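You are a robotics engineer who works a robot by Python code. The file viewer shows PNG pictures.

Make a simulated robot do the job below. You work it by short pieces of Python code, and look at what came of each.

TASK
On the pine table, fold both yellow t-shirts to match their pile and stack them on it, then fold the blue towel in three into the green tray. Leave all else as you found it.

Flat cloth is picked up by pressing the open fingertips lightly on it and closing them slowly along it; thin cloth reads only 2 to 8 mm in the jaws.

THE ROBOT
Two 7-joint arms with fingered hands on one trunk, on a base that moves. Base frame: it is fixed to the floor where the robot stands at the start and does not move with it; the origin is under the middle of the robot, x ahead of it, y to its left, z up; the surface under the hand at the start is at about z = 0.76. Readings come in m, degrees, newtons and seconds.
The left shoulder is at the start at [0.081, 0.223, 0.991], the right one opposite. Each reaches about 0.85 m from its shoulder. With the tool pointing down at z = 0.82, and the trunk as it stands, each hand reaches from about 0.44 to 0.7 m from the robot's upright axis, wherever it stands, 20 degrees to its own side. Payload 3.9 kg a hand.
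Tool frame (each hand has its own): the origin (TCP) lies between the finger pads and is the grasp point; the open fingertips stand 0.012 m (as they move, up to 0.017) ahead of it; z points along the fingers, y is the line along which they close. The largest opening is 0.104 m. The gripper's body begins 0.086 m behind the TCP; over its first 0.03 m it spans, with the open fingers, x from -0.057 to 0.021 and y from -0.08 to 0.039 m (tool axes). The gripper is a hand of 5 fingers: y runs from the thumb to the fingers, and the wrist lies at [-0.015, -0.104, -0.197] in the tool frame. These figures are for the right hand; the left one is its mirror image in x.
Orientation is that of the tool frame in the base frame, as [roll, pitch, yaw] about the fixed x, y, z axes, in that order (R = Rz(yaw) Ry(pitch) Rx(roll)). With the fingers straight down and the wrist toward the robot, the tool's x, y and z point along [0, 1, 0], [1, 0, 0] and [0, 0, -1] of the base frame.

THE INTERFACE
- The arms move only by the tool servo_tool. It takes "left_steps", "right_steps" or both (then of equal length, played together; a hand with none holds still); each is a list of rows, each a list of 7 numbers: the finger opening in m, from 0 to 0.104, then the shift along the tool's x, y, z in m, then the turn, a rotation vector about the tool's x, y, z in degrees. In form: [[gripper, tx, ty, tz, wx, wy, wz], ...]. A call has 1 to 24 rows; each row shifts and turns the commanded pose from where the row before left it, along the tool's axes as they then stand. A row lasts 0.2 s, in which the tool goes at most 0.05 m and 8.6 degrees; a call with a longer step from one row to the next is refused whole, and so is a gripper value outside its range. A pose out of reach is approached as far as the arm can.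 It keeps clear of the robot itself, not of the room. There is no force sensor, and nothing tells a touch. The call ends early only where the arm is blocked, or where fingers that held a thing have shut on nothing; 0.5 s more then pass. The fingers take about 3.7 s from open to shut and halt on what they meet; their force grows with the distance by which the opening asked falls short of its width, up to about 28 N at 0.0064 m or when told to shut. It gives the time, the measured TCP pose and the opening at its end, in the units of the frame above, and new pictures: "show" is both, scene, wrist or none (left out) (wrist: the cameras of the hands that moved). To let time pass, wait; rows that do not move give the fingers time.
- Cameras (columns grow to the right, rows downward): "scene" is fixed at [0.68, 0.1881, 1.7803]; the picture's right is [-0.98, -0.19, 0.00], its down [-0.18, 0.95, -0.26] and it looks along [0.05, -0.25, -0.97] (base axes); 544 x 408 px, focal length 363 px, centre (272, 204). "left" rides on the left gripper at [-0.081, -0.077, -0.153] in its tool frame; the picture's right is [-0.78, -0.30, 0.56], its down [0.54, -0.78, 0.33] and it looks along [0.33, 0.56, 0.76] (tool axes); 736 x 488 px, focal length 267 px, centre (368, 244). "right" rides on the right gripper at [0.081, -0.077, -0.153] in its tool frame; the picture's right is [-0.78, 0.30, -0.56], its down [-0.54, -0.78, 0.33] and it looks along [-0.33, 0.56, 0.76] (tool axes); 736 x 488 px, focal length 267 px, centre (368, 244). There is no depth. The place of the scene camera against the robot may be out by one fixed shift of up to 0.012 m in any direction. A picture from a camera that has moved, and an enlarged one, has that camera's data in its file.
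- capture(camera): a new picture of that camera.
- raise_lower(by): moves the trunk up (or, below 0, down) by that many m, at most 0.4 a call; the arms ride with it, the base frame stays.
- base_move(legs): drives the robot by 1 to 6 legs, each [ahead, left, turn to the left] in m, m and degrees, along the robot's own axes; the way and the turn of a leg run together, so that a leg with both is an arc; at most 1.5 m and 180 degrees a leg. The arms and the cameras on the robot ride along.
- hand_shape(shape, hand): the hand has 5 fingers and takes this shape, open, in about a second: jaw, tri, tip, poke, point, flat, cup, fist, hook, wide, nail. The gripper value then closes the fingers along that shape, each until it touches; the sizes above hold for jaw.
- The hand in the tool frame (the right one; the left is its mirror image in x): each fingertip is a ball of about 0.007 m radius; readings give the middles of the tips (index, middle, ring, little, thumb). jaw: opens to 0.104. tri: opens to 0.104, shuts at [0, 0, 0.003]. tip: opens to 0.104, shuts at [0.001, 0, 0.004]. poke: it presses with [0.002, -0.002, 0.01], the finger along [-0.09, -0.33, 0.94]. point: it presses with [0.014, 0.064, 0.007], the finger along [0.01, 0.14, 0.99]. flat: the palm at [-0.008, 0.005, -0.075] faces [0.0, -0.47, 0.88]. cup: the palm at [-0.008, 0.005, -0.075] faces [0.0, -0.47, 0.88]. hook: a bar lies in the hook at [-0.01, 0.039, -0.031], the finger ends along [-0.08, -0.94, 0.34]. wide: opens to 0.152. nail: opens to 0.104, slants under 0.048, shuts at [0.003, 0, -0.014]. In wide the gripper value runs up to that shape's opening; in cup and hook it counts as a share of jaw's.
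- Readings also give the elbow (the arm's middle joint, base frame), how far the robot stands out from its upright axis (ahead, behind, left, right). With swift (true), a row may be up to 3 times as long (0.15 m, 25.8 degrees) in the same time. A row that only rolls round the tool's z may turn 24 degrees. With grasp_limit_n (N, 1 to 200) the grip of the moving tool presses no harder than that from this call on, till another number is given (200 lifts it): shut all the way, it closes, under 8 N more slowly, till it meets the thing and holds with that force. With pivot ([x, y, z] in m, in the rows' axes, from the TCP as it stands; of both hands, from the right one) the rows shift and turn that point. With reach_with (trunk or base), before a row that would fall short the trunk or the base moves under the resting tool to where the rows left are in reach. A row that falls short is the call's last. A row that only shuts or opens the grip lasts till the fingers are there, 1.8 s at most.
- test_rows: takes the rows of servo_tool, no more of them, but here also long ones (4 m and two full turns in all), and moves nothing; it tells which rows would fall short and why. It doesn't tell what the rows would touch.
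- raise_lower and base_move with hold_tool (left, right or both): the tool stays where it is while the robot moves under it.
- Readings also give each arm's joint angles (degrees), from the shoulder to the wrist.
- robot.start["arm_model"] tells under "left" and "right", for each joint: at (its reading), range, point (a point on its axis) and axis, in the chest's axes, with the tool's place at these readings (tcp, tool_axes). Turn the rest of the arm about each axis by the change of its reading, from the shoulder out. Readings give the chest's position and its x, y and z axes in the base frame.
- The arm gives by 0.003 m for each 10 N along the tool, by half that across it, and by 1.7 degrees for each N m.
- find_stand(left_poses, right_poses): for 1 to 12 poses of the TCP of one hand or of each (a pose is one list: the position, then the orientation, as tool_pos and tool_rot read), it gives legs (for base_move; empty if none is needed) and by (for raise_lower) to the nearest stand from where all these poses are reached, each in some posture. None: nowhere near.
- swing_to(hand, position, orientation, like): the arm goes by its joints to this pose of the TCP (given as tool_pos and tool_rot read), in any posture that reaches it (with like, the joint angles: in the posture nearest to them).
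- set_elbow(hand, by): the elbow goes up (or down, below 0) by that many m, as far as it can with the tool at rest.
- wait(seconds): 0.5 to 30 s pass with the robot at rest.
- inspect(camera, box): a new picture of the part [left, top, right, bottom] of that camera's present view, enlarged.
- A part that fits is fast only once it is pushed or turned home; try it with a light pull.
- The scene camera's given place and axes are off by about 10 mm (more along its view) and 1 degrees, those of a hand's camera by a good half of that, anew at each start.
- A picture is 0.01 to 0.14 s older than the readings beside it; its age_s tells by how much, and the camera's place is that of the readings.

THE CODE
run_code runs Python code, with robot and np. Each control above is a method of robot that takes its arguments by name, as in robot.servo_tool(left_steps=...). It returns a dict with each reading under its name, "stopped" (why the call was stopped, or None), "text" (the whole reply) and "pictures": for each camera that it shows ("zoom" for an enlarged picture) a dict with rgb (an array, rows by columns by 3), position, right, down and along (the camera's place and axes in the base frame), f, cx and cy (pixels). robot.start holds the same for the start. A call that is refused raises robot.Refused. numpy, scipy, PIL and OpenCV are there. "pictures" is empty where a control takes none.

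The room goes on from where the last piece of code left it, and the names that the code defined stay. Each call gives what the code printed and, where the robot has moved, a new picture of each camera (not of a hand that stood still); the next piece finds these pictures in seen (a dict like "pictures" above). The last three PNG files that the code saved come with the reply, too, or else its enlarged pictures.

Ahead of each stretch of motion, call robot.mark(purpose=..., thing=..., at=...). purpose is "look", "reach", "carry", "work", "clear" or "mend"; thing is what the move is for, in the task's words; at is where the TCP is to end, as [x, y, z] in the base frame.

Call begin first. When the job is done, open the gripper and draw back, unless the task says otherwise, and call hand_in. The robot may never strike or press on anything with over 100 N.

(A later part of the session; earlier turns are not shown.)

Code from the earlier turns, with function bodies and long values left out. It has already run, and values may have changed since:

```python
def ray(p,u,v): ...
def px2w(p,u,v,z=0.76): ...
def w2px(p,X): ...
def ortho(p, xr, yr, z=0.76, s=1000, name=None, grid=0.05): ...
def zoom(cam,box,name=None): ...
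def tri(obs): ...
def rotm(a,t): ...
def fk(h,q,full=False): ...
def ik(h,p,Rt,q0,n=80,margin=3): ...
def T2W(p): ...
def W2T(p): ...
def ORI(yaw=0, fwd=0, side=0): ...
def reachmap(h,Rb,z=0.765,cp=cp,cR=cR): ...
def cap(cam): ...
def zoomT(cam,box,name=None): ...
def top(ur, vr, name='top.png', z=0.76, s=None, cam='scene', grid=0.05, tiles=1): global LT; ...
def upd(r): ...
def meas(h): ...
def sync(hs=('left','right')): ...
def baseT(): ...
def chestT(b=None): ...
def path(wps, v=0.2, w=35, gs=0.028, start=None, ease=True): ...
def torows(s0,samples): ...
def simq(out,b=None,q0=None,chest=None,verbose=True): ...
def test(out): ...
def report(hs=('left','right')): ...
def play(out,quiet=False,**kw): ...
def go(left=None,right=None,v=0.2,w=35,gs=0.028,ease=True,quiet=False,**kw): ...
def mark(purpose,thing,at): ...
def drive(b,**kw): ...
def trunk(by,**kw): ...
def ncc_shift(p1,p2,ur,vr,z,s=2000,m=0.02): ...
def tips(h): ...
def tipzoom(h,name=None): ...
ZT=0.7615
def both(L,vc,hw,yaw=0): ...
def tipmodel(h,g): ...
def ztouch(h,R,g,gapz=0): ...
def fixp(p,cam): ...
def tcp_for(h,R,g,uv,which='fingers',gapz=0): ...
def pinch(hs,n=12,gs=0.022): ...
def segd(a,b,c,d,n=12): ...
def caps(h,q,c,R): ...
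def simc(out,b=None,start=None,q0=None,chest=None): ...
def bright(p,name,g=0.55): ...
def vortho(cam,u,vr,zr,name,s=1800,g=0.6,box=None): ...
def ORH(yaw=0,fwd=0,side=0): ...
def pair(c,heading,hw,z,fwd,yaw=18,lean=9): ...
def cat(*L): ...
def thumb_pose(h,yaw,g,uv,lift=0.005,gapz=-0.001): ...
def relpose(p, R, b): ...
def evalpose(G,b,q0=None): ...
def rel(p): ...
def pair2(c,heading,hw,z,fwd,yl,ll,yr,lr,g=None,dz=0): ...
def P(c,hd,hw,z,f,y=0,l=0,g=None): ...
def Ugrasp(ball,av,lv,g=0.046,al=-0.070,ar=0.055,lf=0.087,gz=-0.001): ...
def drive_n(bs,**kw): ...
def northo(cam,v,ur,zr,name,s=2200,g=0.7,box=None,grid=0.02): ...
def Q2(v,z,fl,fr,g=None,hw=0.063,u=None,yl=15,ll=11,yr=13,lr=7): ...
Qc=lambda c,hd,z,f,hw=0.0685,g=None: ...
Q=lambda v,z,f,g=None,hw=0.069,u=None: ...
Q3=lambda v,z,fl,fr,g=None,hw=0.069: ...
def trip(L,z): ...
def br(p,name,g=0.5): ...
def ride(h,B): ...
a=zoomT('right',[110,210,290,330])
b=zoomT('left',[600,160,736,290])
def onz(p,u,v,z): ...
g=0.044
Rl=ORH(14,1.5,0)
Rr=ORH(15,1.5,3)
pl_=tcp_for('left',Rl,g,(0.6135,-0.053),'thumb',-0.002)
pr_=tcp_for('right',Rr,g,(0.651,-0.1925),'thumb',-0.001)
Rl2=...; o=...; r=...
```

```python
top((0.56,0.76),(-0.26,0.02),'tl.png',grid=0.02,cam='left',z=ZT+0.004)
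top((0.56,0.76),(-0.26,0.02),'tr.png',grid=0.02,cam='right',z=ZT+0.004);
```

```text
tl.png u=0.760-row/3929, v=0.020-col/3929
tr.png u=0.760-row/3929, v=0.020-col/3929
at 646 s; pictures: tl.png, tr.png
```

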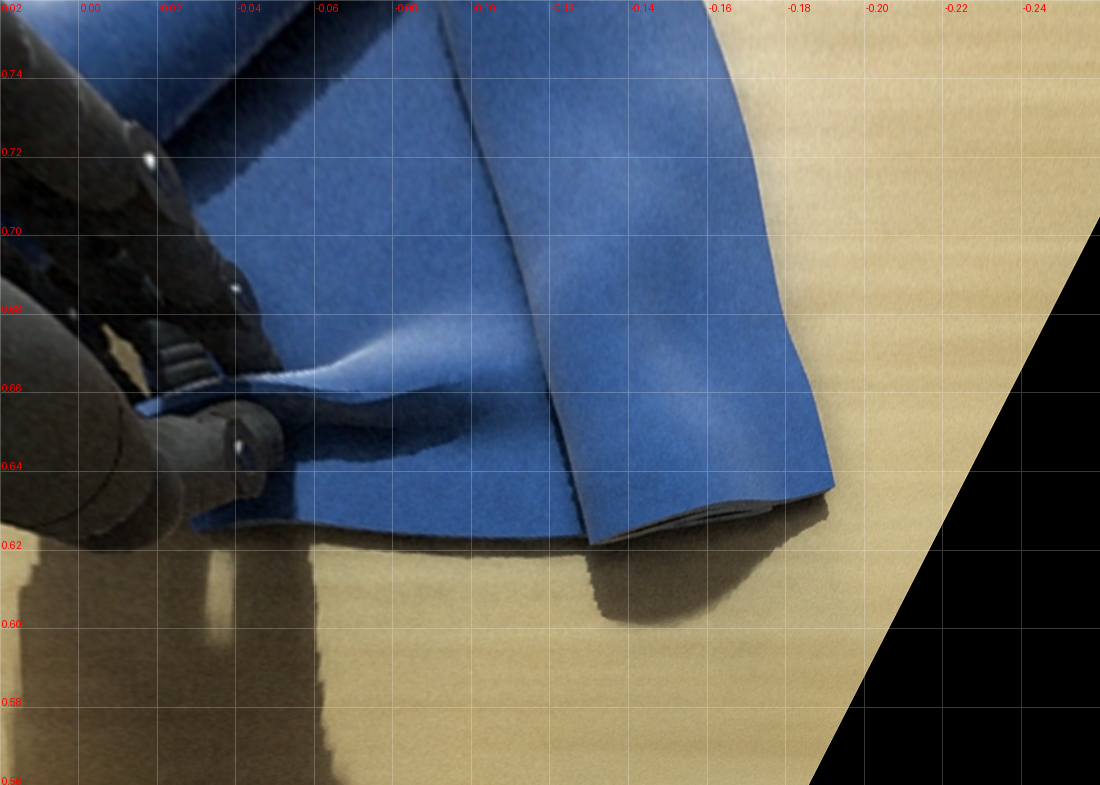

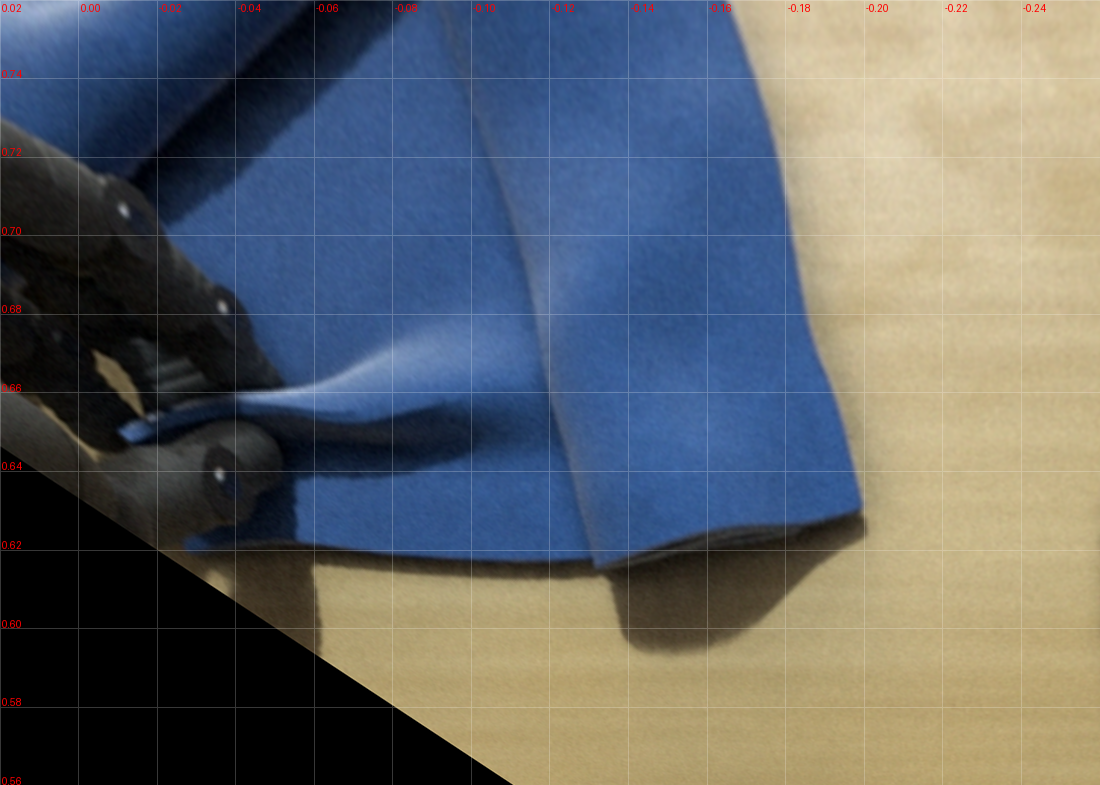

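```python
Rr=ORH(12,1.5,2)
pr_=tcp_for('right',Rr,g,(0.646,-0.1865),'thumb',-0.001)
mark('reach','blue towel',pr_)
o=path({'left':[(pl_+[0,0.0,0.018],ORH(11,2,-15),None),(pl_+[-0.001,0.0,0.024],Rl2,None),(pl_+[-0.001,0.0,0.024],Rl2,None)],'right':[(pr_+[-0.005,-0.055,0.05],Rr,g),(pr_+[0,-0.004,0.025],Rr,g),(pr_,Rr,g)]},v=[0.14,0.12,0.06])
simc(o); r=test(o)
if 'every row' in r['text']:
    play(o,quiet=True)
    pl2=pl_+[-0.015,0.09,0.015]
    mark('work','blue towel',pl2)
    go(left=[(pl2,ORH(8,2,-5),None)],v=0.09)
    report(['right'])
    top((0.56,0.76),(-0.26,0.02),'tl.png',grid=0.02,cam='left',z=ZT+0.004)
    top((0.56,0.76),(-0.26,0.02),'tr.png',grid=0.02,cam='right',z=ZT+0.004)
```

```text
n 8 clear (np.float64(0.03), 'cam', 'cam', 3) low (np.float64(0.861), 'left', 'wrist', 7)
   left bad [] min [104.   1. -99.  95.  39. -91. 111.] max [110.  18. -96. 113.  57. -72. 123.]
   right bad [] min [ 121.   59. -115.  110. -117.   50. -152.] max [ 130.   72. -112.  115.  -97.   53. -124.]
every row is in reach
left fingertips at the last pose, as now bent (base frame): [[0.654, 0.071, 0.795], [0.651, 0.086, 0.787], [0.643, 0.099, 0.781], [0.637, 0.118, 0.783], [0.636, 0.071, 0.795]]
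right fingertips at the last pose, as now bent (base frame): [[0.723, -0.035, 0.768], [0.729, -0.051, 0.768], [0.736, -0.065, 0.771], [0.743, -0.079, 0.782], [0.67, -0.063, 0.767]]
  left at [0.6278 0.0432 0.7857] err [ 0.0003 -0.0011  0.0004] rot err 0.3 gap 0.0067 q [ 112   19 -100  114   54  -87  109]
  t 650.4 base [0.1206 0.05   0.2   ] chest z 0.9994 stopped None
  right at [ 0.6763 -0.1803  0.7743] err [0.001  0.0001 0.0029] rot err 0.3 gap 0.0438 q [ 122   59 -115  115 -117   50 -124]
  t 650.4 base [0.1206 0.05   0.2   ] chest z 0.9994 stopped None
tl.png u=0.760-row/3929, v=0.020-col/3929
tr.png u=0.760-row/3929, v=0.020-col/3929
at 650 s; pictures: scene, right, left, tl.png, tr.png
```

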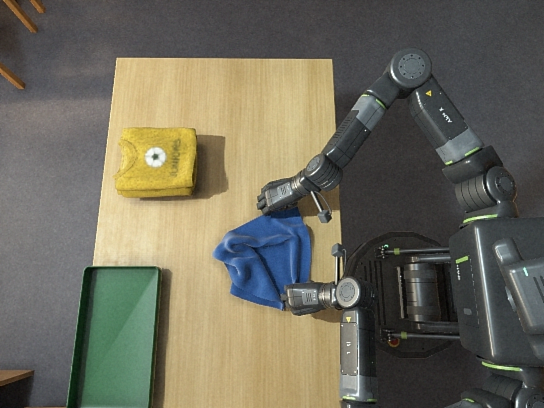

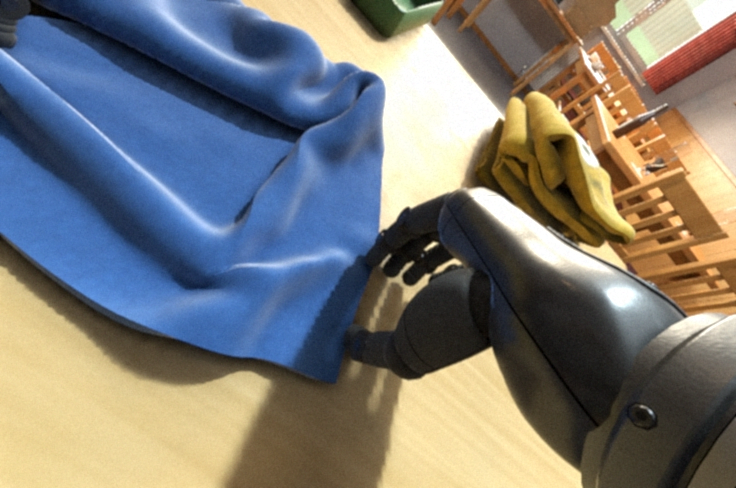

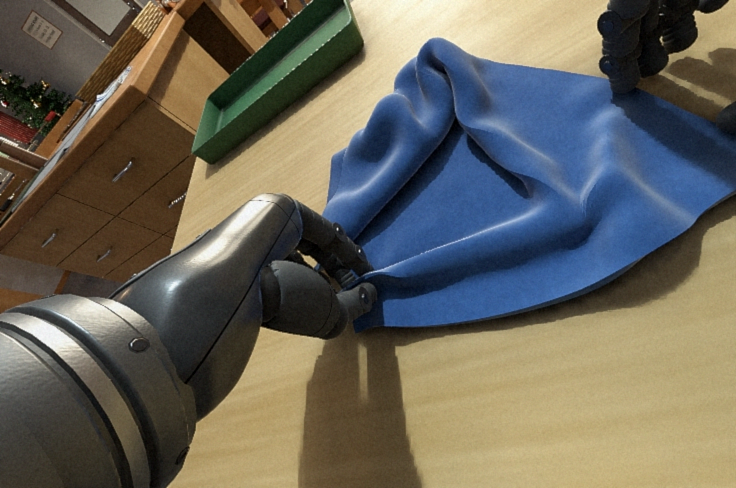

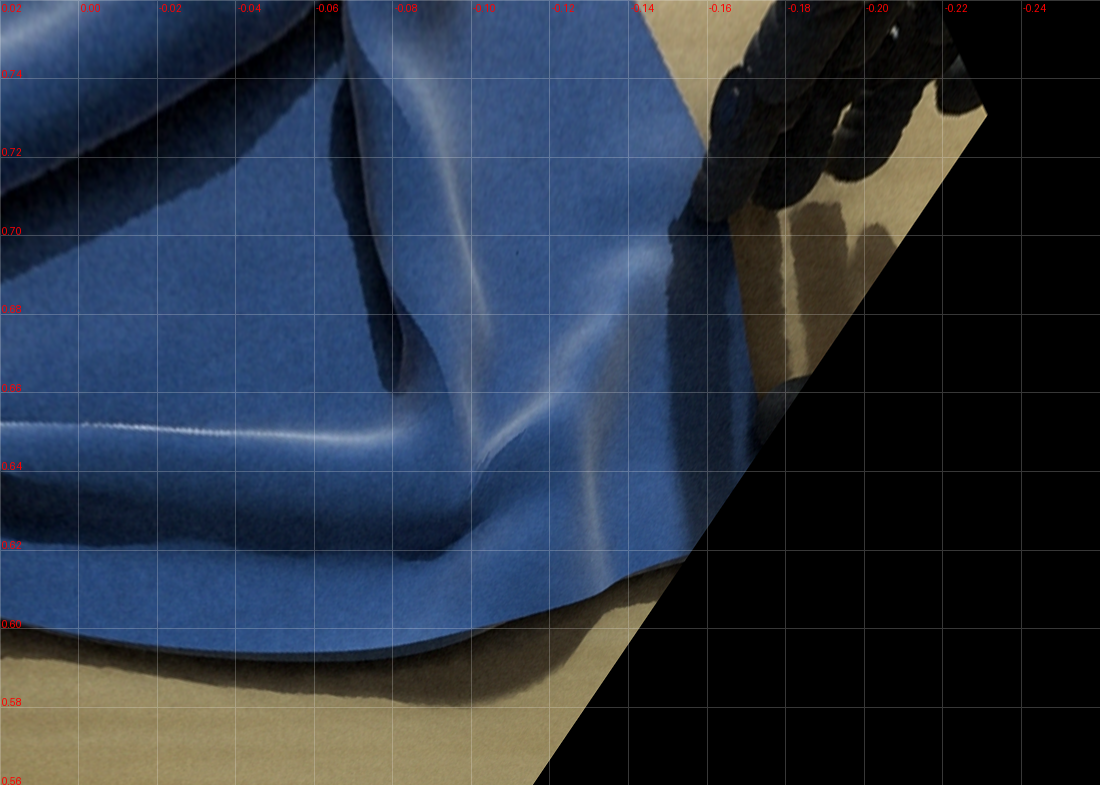

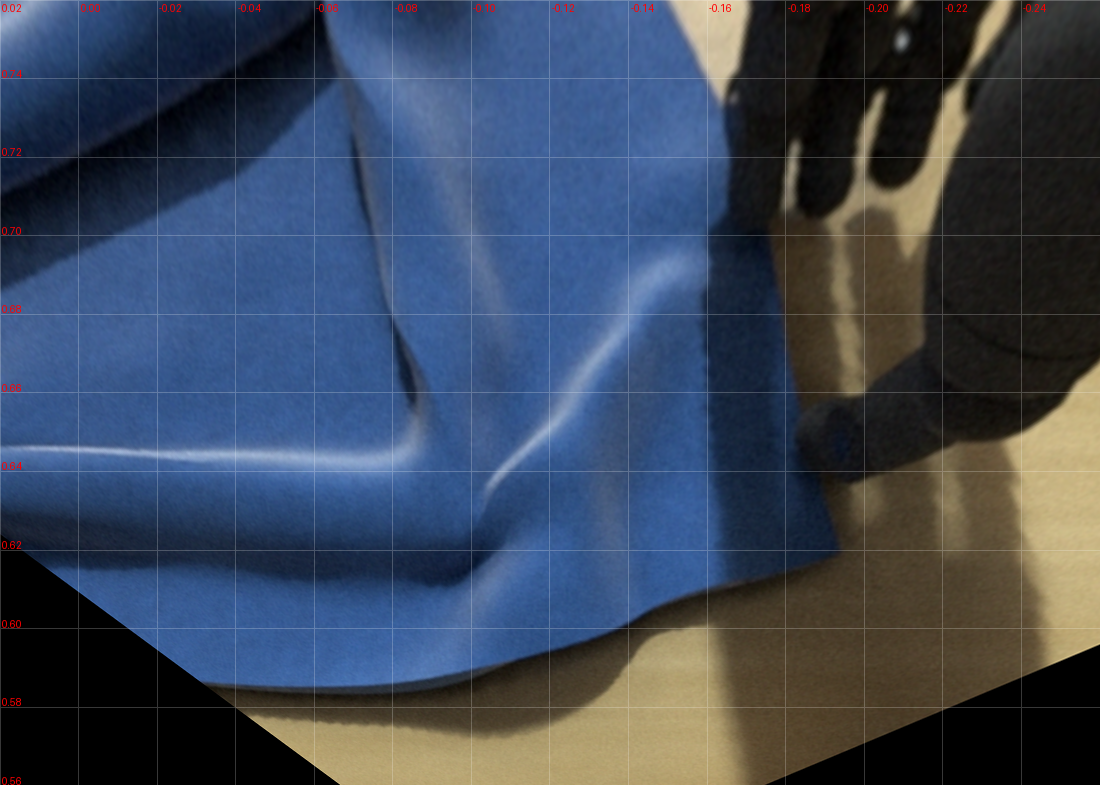

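```python
Rr=ORH(12,1.5,0)
pr2=tcp_for('right',Rr,g,(0.637,-0.1665),'thumb',-0.002)
mark('reach','blue towel',pr2)
o=path({'left':[(pl2+[0,0,0.003],ORH(8,2,-10),None),(pl2+[0,0,0.004],ORH(8,2,-13),None),(pl2+[0,0,0.004],ORH(8,2,-13),None)],'right':[(pr_+[-0.002,0.002,0.014],Rr,g),(pr2+[0,0,0.014],Rr,g),(pr2,Rr,g)]},v=0.06)
simc(o); r=test(o)
if 'every row' in r['text']:
    play(o,quiet=True); pinch(['right'],16)
```

```text
n 5 clear (np.float64(0.046), 'cam', 'cam', 2) low (np.float64(0.867), 'right', 'wrist', 4)
   left bad [] min [ 110.   21. -100.  115.   50.  -85.  110.] max [112.  24. -99. 118.  53. -81. 112.]
   right bad [] min [ 121.   56. -115.  115. -122.   51. -124.] max [ 123.   59. -114.  117. -117.   54. -118.]
every row is in reach
left fingertips at the last pose, as now bent (base frame): [[0.624, 0.157, 0.787], [0.618, 0.173, 0.782], [0.606, 0.187, 0.783], [0.602, 0.204, 0.791], [0.606, 0.156, 0.788]]
right fingertips at the last pose, as now bent (base frame): [[0.71, -0.017, 0.767], [0.717, -0.033, 0.767], [0.723, -0.047, 0.771], [0.73, -0.061, 0.783], [0.658, -0.045, 0.766]]
  right at [ 0.6681 -0.159   0.7731] err [0.0018 0.0013 0.0028] rot err 0.7 gap 0.012 q [ 120   57 -114  118 -122   53 -118]
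  t 656.0 base [0.1206 0.05   0.2   ] chest z 0.9994 stopped None
[[0.0062, 0.0113, 0.0037], [-0.0114, 0.0109, 0.0017], [0.0017, -0.004, 0.0002]]
at 656 s; pictures: scene, right, left
```

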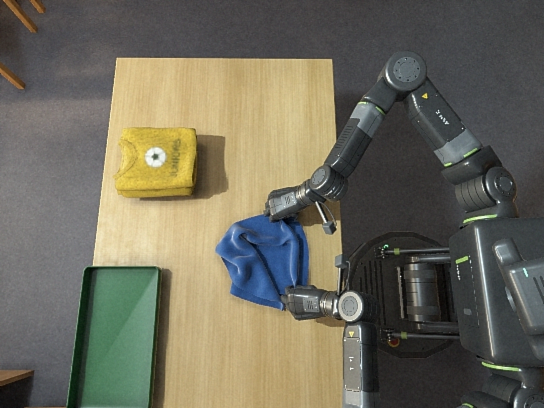

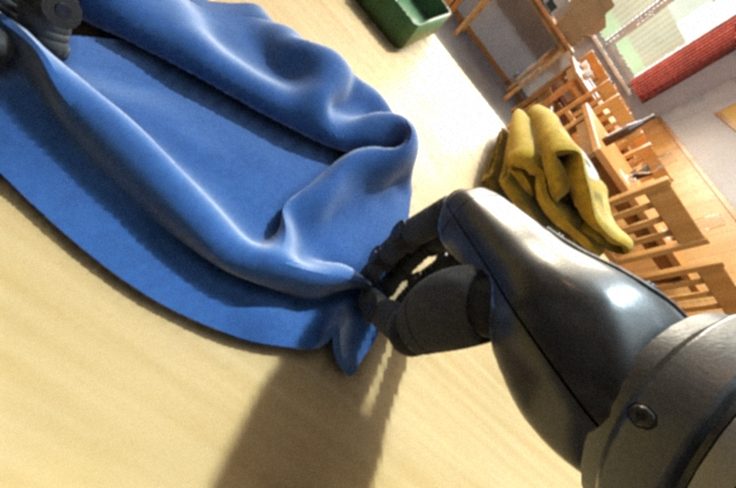

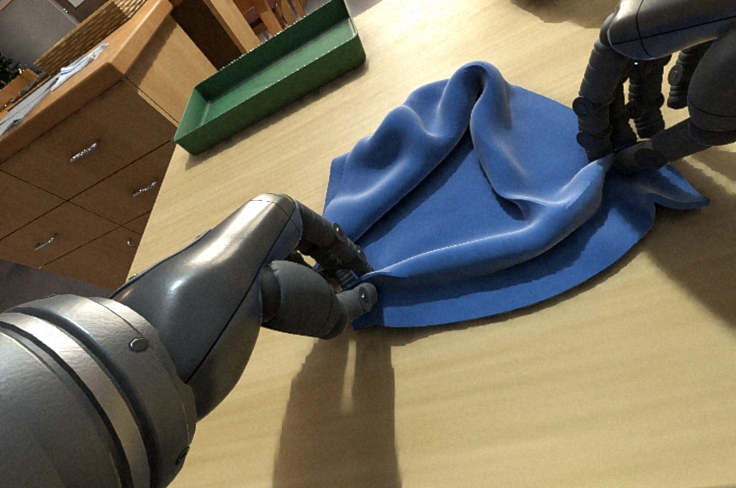

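```python
mark('work','blue towel',(0.85,0.187,1.26))
o=path({'left':[((0.645,0.07,0.85),ORH(6,5,-5),None),((0.71,0.13,1.02),ORH(2,15,0),None),((0.80,0.175,1.18),ORI(0,28),None),((0.85,0.187,1.26),ORI(0,34),None)],
        'right':[((0.675,-0.155,0.85),ORH(8,5,0),None),((0.72,-0.10,1.02),ORH(3,15,0),None),((0.80,-0.058,1.18),ORI(0,28),None),((0.85,-0.047,1.26),ORI(0,34),None)]},v=0.2)
simc(o); r=test(o)
if 'every row' in r['text']:
    play(o); vortho('left',0.85,(-0.15,0.30),(0.74,1.32),'vl.png',s=1500); vortho('right',0.85,(-0.15,0.30),(0.74,1.32),'vr.png',s=1500)
```

```text
n 15 clear (np.float64(0.026), 'cam', 'cam', 7) low (np.float64(0.886), 'right', 'wrist', 0)
   left bad [] min [112.  17. -98.  49.  52. -86.  35.] max [142.  31. -84. 118.  67. -66. 109.]
   right bad [] min [ 122.   10. -113.   45. -120.   55. -141.] max [ 146.   57.  -94.  118. -105.   71. -115.]
every row is in reach
left fingertips at the last pose, as now bent (base frame): [[0.814, 0.336, 1.264], [0.811, 0.354, 1.264], [0.801, 0.368, 1.264], [0.793, 0.382, 1.275], [0.799, 0.337, 1.257]]
right fingertips at the last pose, as now bent (base frame): [[0.855, 0.118, 1.264], [0.856, 0.101, 1.265], [0.856, 0.085, 1.265], [0.854, 0.068, 1.276], [0.841, 0.111, 1.258]]
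  left at [0.8496 0.1857 1.2607] err [-0.0004 -0.0013  0.0007] rot err 0.1 gap 0.0066 q [143  16 -84  49  67 -67  35]
  right at [ 0.85   -0.0458  1.2605] err [-0.      0.0012  0.0005] rot err 0.4 gap 0.0074 q [ 147   10  -95   45 -104   63 -141]
  t 659.5 base [0.1206 0.05   0.2   ] chest z 0.9977 stopped None
at 660 s; pictures: scene, right, left, vl.png, vr.png
```

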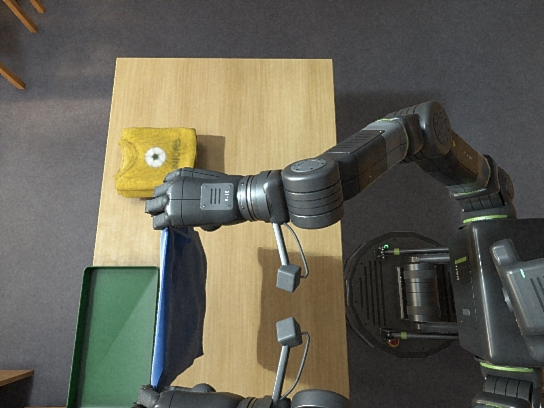

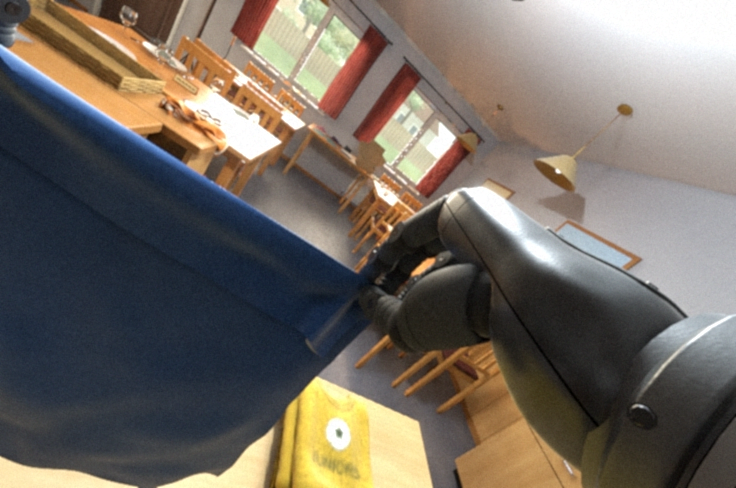

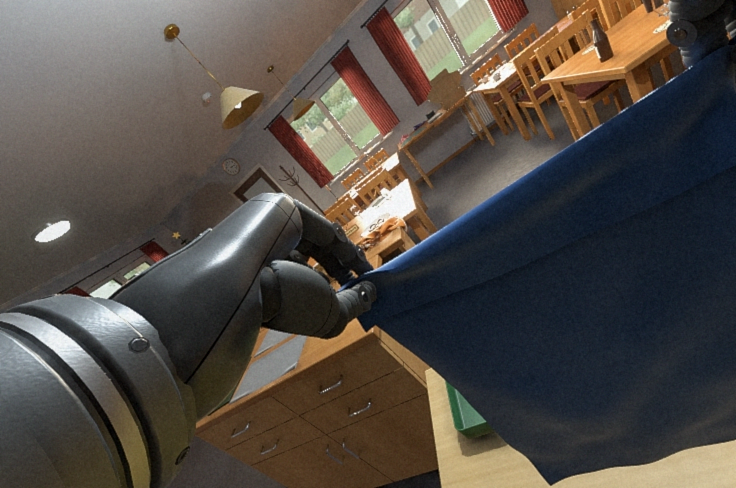

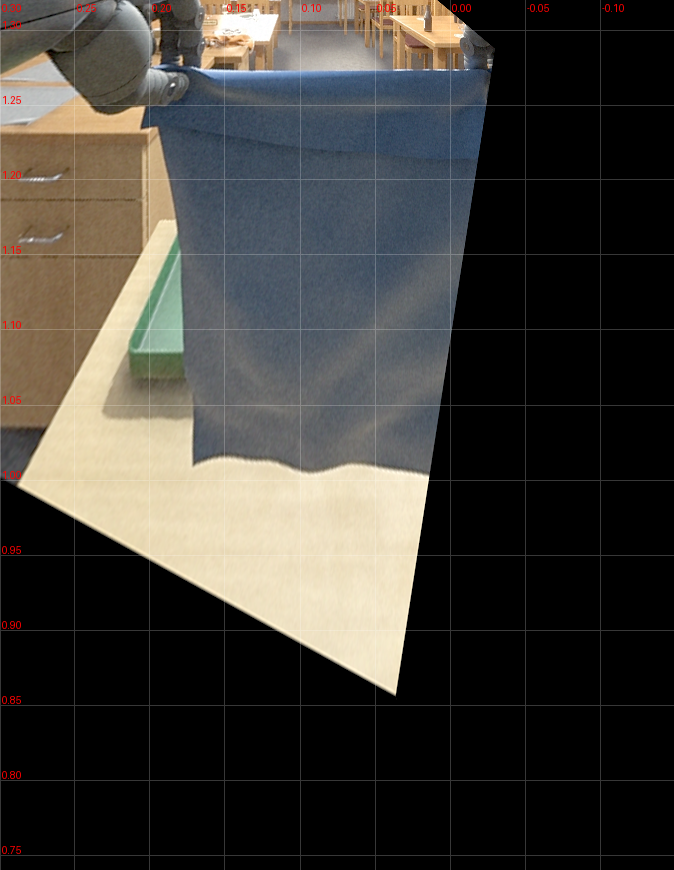

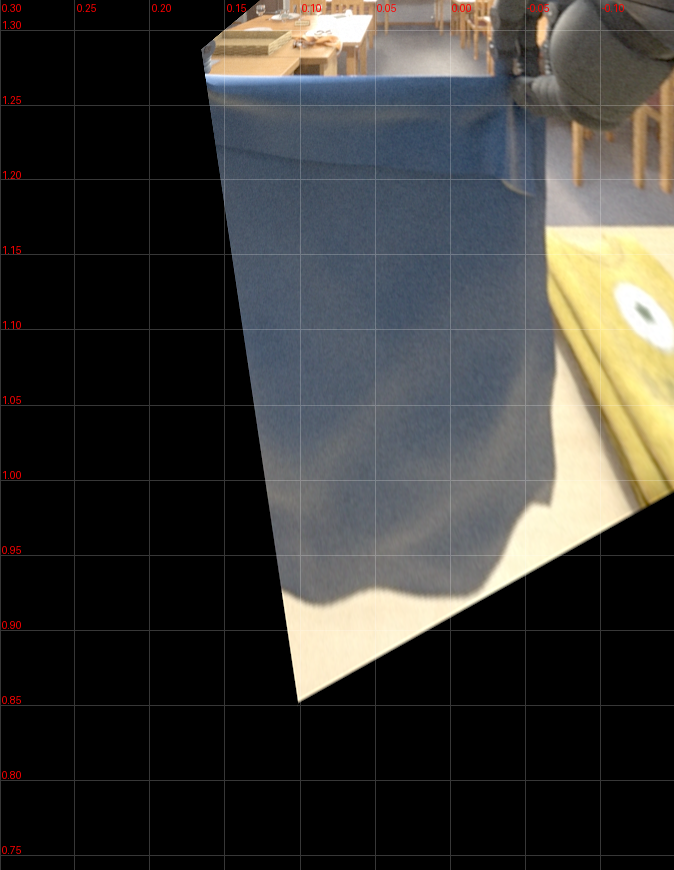

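```python
import time; time.sleep(1.5)
vortho('left',0.85,(-0.15,0.30),(0.74,1.32),'vl.png',s=1500); vortho('right',0.85,(-0.15,0.30),(0.74,1.32),'vr.png',s=1500)
top((0.70,1.10),(-0.15,0.30),'top.png',z=0.85);
```

```text
top.png u=1.100-row/2444, v=0.300-col/2444
at 664 s; pictures: vl.png, vr.png, top.png
```

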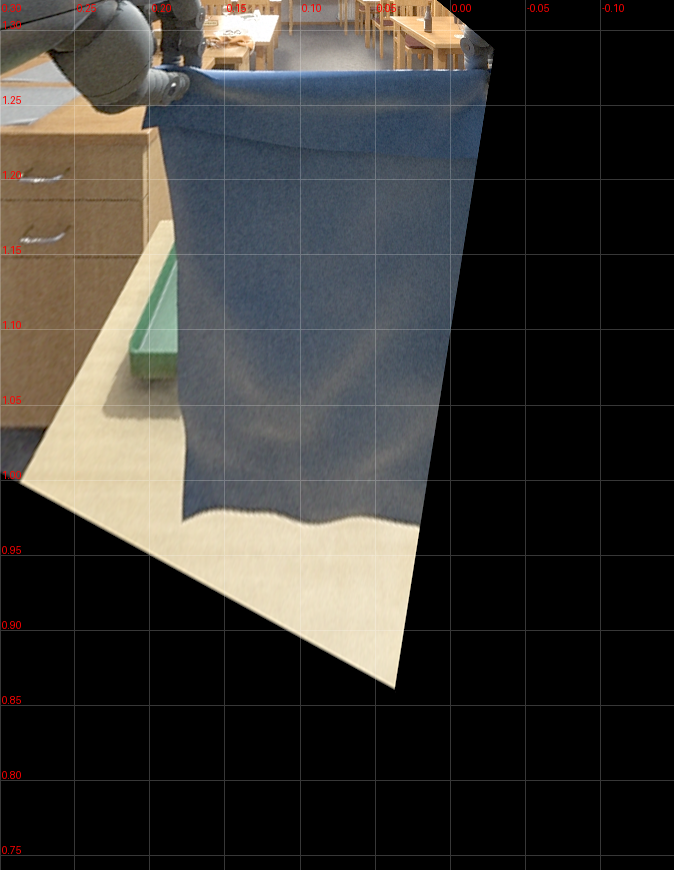

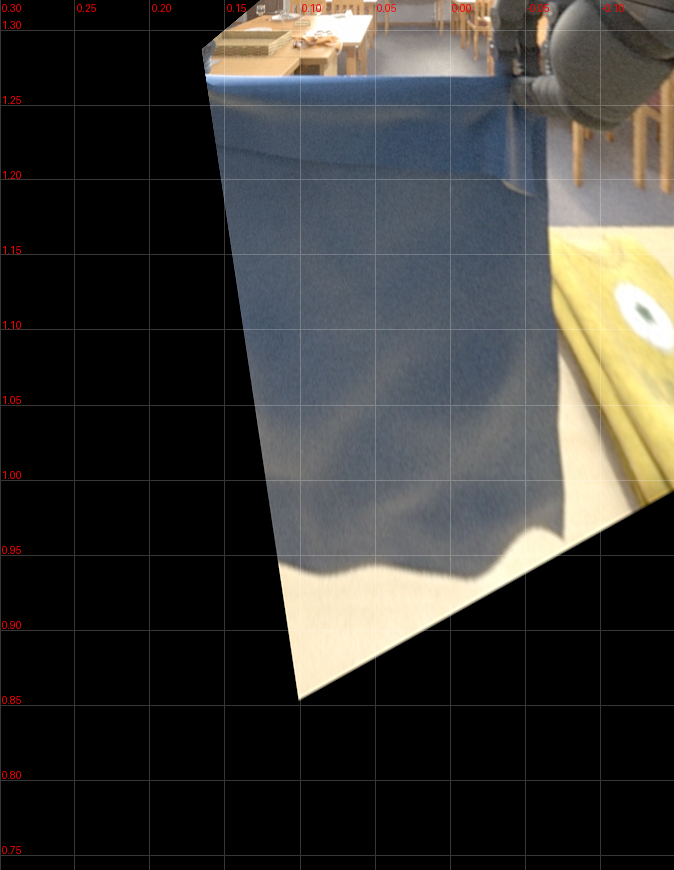

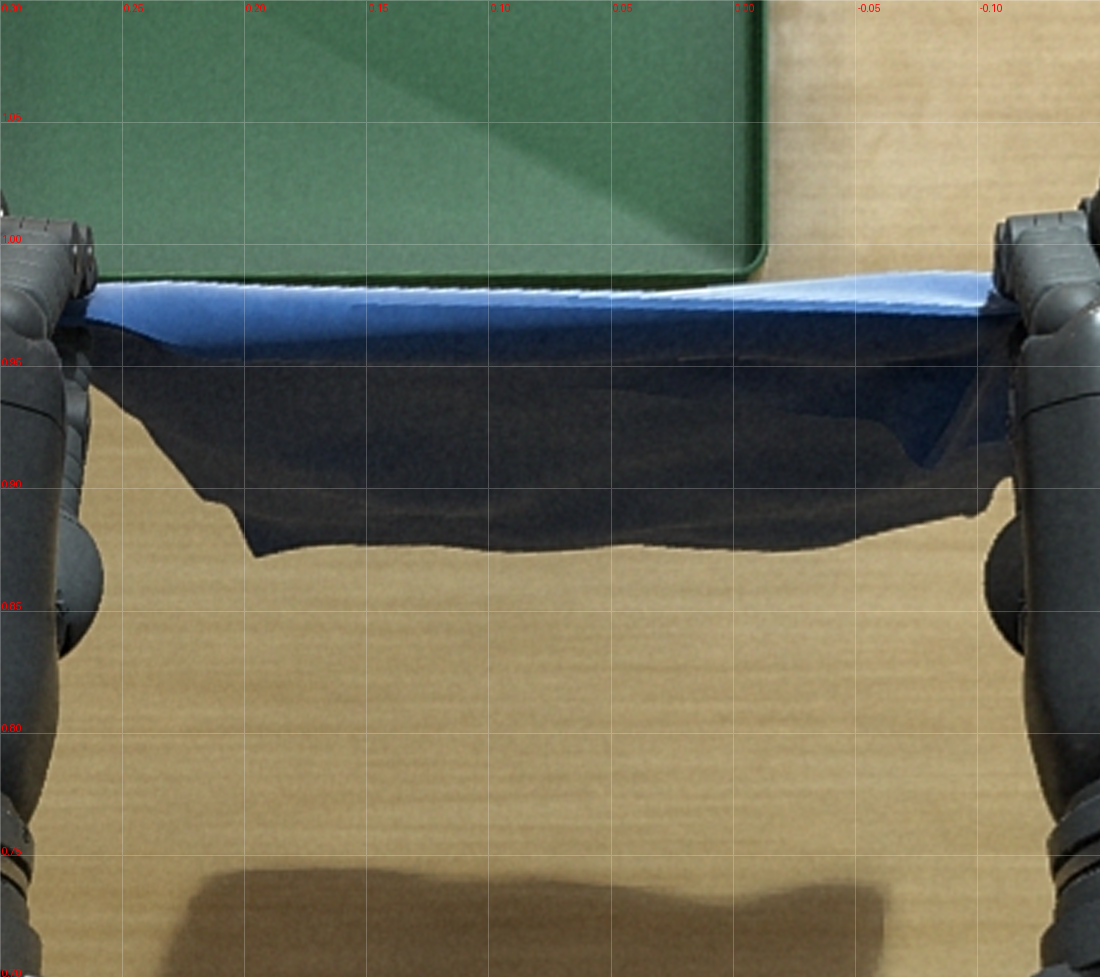

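```python
vc=0.07; hw=0.116
mark('work','blue towel',(0.482,vc+hw,0.795))
drive((0.072,0.06,0))
Lw=[(0.862,1.17,34,0.0,-0.015),(0.815,1.105,30,0.003,-0.014),(0.705,0.995,20,0.008,-0.01),(0.595,0.89,8,0.013,-0.006),(0.515,0.825,-4,0.017,-0.002),(0.478,0.796,-10,0.018,0)]
WL={'left':[((u,vc+hw,z),ORI(0,p),None) for u,z,p,du,dz in Lw],'right':[((u+du,vc-hw,z+dz),ORI(0,p),None) for u,z,p,du,dz in Lw]}
o=path(WL,v=0.17); simc(o); r=test(o)
if 'every row' in r['text']:
    play(o); top((0.42,1.02),(-0.22,0.33),'top.png')
```

```text
base [ 0.0669  0.0567 -0.3   ] None
n 21 clear (np.float64(0.026), 'cam', 'cam', 0) low (np.float64(0.904), 'left', 'wrist', 20)
   left bad [] min [117.  13. -98.  41.  58. -85.  33.] max [141.  46. -84. 137.  69. -57.  93.]
   right bad [] min [ 128.    9. -110.   41. -118.   53. -142.] max [ 144.   38.  -95.  132. -105.   76.  -83.]
every row is in reach
left fingertips at the last pose, as now bent (base frame): [[0.447, 0.267, 0.789], [0.444, 0.285, 0.789], [0.435, 0.299, 0.795], [0.436, 0.315, 0.807], [0.432, 0.268, 0.797]]
right fingertips at the last pose, as now bent (base frame): [[0.506, 0.053, 0.79], [0.506, 0.036, 0.792], [0.506, 0.02, 0.795], [0.513, 0.005, 0.807], [0.492, 0.046, 0.797]]
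  left at [0.4761 0.1856 0.7965] err [-0.0019 -0.0004  0.0005] rot err 0.4 gap 0.0058 q [117  46 -97 138  69 -86  94]
  right at [ 0.4944 -0.0457  0.7964] err [-0.0016  0.0003  0.0004] rot err 0.3 gap 0.0051 q [ 128   38 -110  133 -108   76  -83]
  t 670.6 base [ 0.067   0.0566 -0.3   ] chest z 0.9977 stopped None
top.png u=1.020-row/1667, v=0.330-col/1667
at 671 s; pictures: scene, right, left, top.png
```

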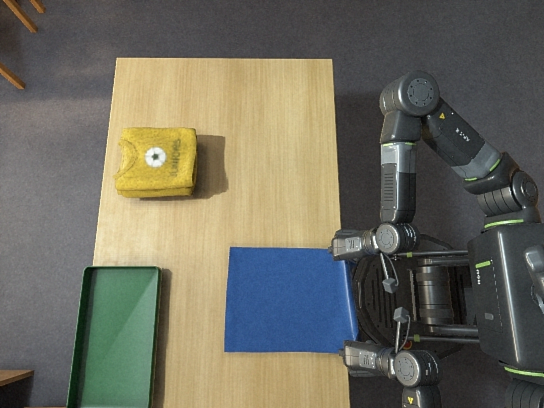

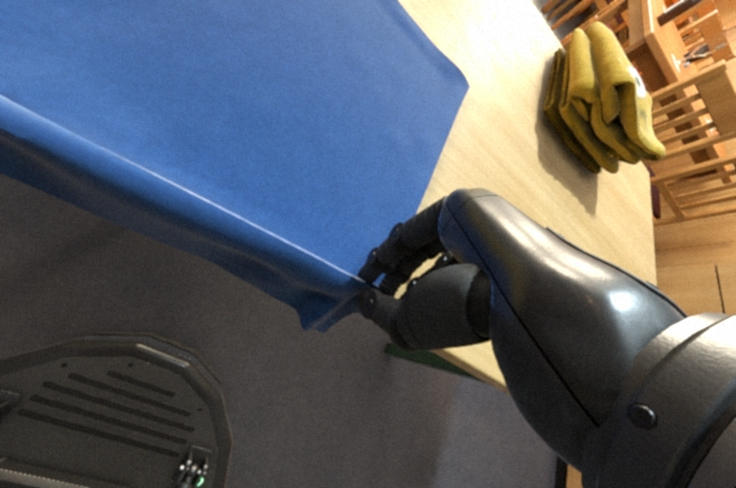

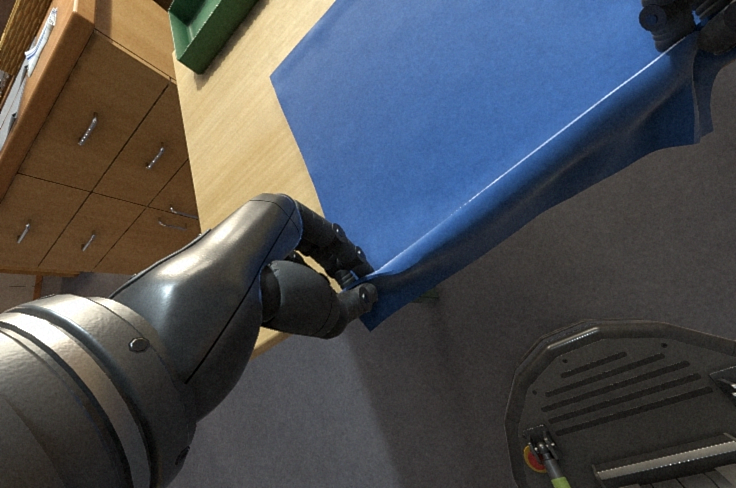

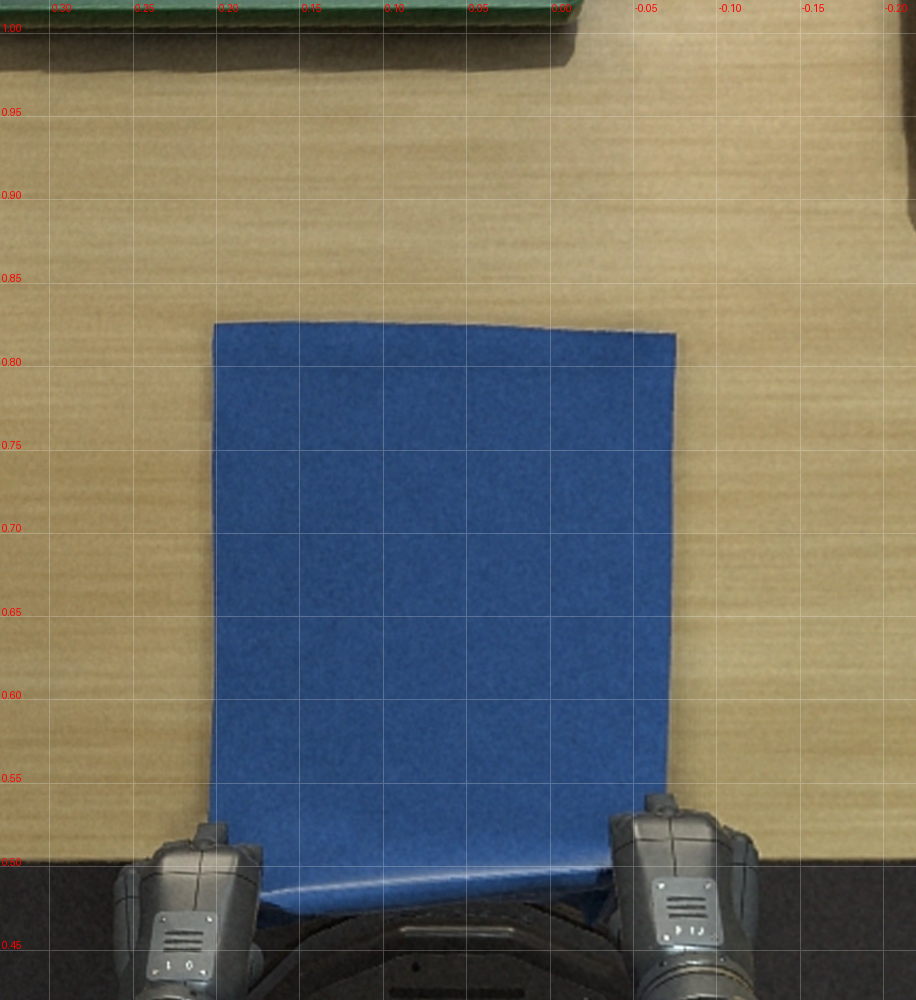

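```python
mark('clear','blue towel',(0.53,0.185,0.85))
o=path({'left':[((0.472,0.186,0.794),None,0.026),((0.475,0.188,0.815),ORI(0,-8),0.036),((0.52,0.188,0.85),ORI(0,0),0.042)],
        'right':[((0.488,-0.046,0.794),None,0.026),((0.488,-0.048,0.815),ORI(0,-8),0.036),((0.52,-0.055,0.85),ORI(0,0),0.042)]},v=0.12)
simc(o); r=test(o)
if 'every row' in r['text']:
    play(o); top((0.42,1.02),(-0.22,0.33),'top.png')
```

```text
n 10 clear (np.float64(0.028), 'cam', 'cam', 4) low (np.float64(0.902), 'left', 'wrist', 3)
   left bad [] min [116.  46. -98. 135.  67. -87.  90.] max [122.  47. -95. 139.  70. -86.  94.]
   right bad [] min [ 128.   38. -110.  132. -110.   76.  -84.] max [ 134.   41. -108.  135. -107.   78.  -82.]
every row is in reach
left fingertips at the last pose, as now bent (base frame): [[0.488, 0.277, 0.846], [0.485, 0.294, 0.846], [0.475, 0.309, 0.85], [0.474, 0.324, 0.862], [0.471, 0.277, 0.849]]
right fingertips at the last pose, as now bent (base frame): [[0.531, 0.05, 0.845], [0.531, 0.032, 0.847], [0.529, 0.015, 0.85], [0.535, 0.001, 0.862], [0.516, 0.041, 0.849]]
  left at [0.5189 0.1868 0.85  ] err [-0.0011 -0.0012  0.    ] rot err 0.1 gap 0.0413 q [122  46 -94 135  67 -87  90]
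  right at [ 0.5192 -0.0564  0.8506] err [-0.0008 -0.0014  0.0006] rot err 0.2 gap 0.0418 q [ 134   41 -107  134 -110   78  -84]
  t 674.6 base [ 0.067   0.0566 -0.3   ] chest z 0.9981 stopped None
top.png u=1.020-row/1667, v=0.330-col/1667
at 675 s; pictures: scene, right, left, top.png
```

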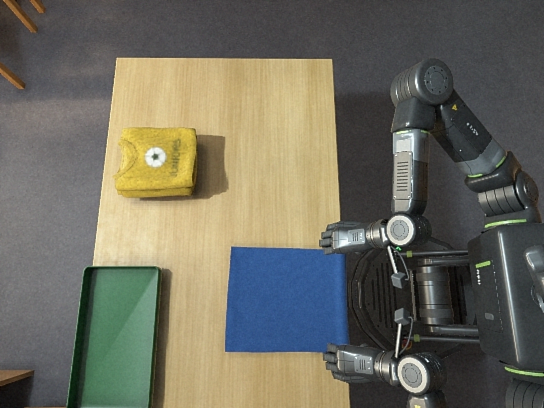

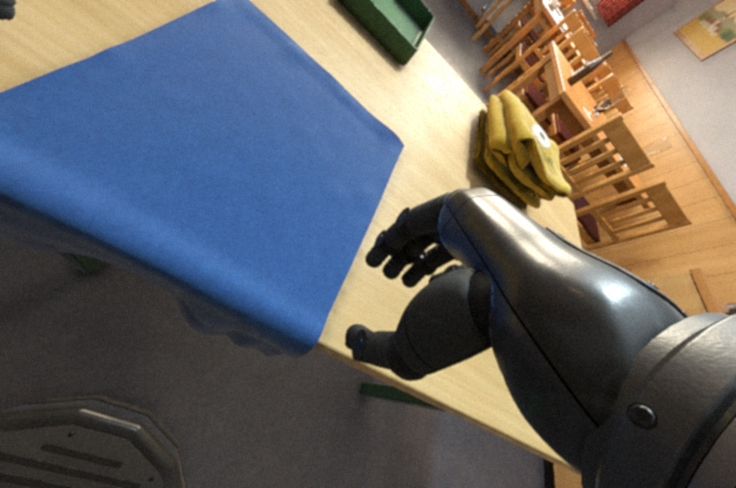

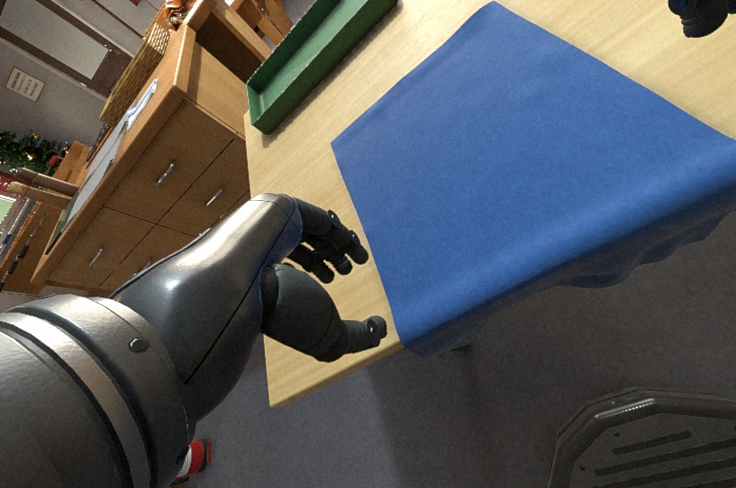

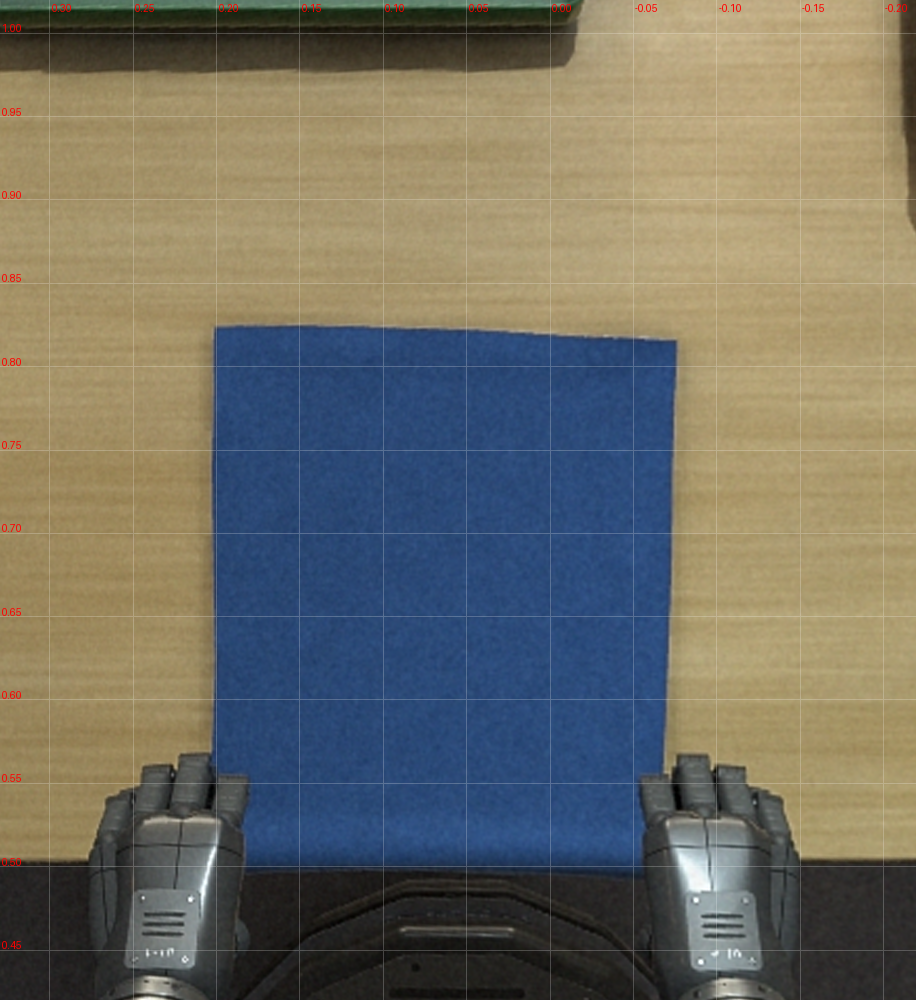

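```python
vortho('left',0.497,(-0.15,0.30),(0.55,0.80),'vl.png',s=2400,g=0.45); vortho('right',0.497,(-0.15,0.30),(0.55,0.80),'vr.png',s=2400,g=0.45)
top((0.90,1.30),(-0.10,0.45),'tt.png',cam='left',z=0.817);
```

```text
tt.png u=1.300-row/2000, v=0.450-col/2000
at 675 s; pictures: vl.png, vr.png, tt.png
```

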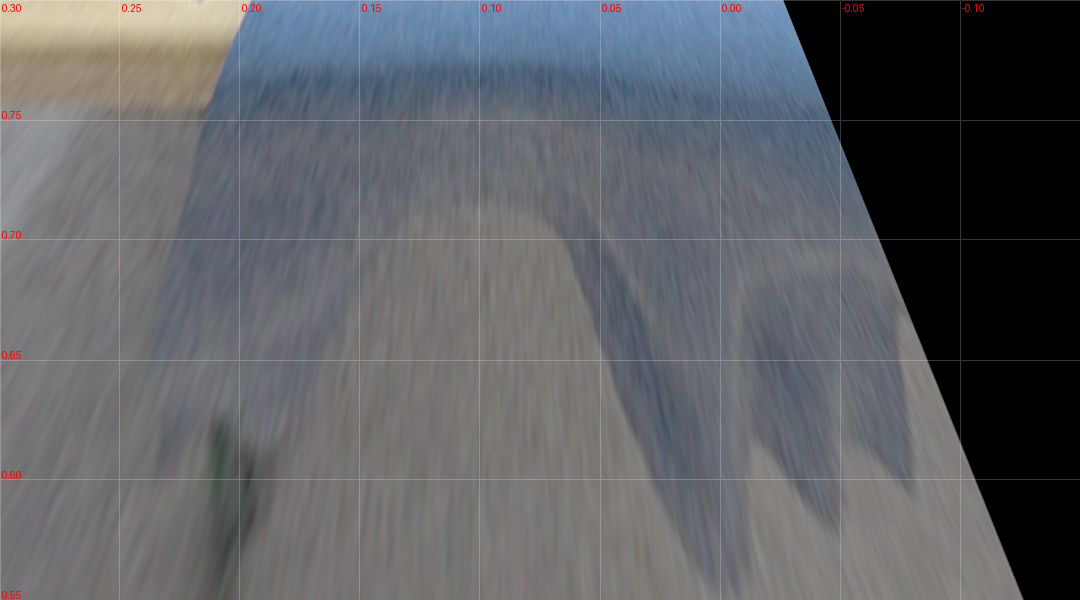

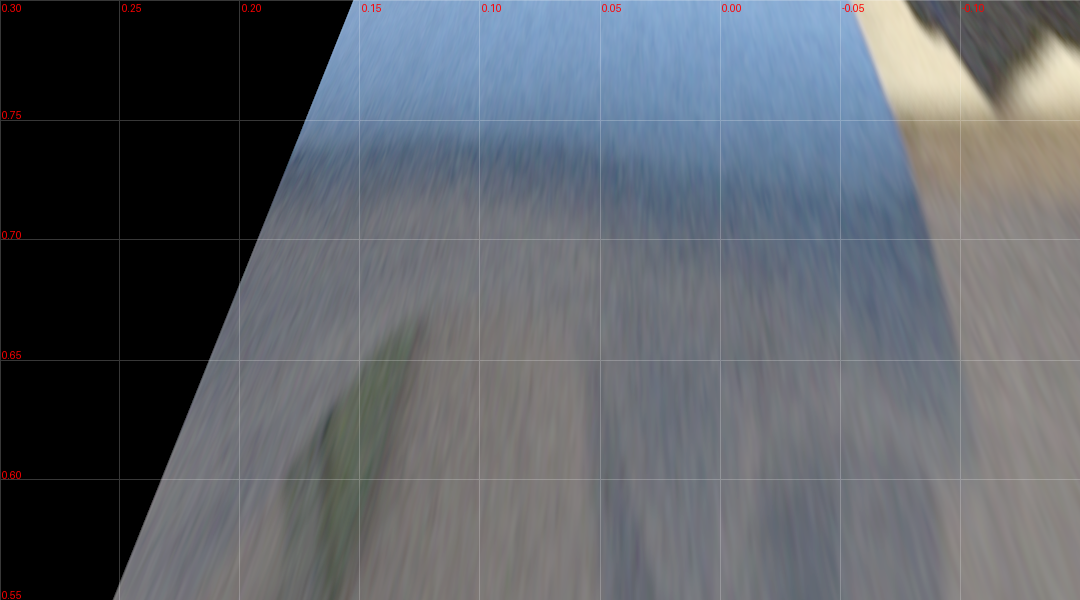

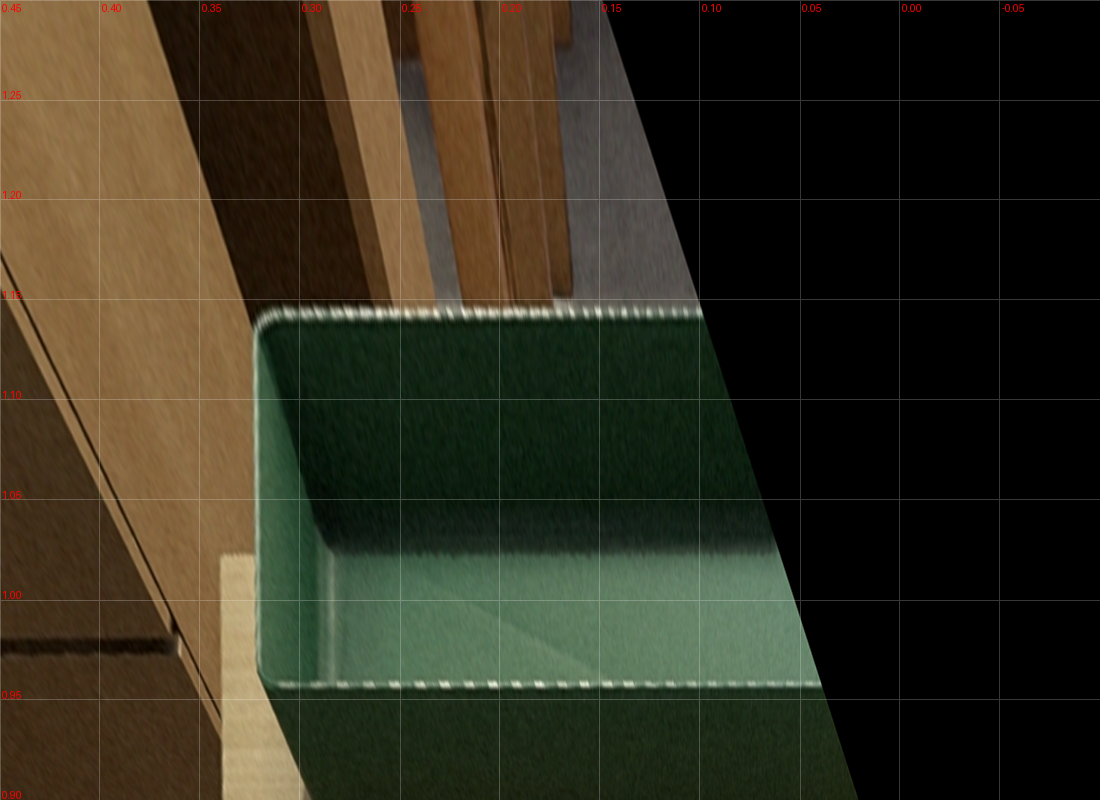

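```python
a=zoomT('left',[540,190,736,320]); br(a,'a.png',0.4)
b=zoomT('right',[160,270,330,383]); br(b,'b.png',0.4)
top((0.48,0.86),(-0.12,0.25),'tl.png',cam='left',z=ZT+0.003,grid=0.02);
```

```text
tl.png u=0.860-row/2632, v=0.250-col/2632
at 675 s; pictures: a.png, b.png, tl.png
```

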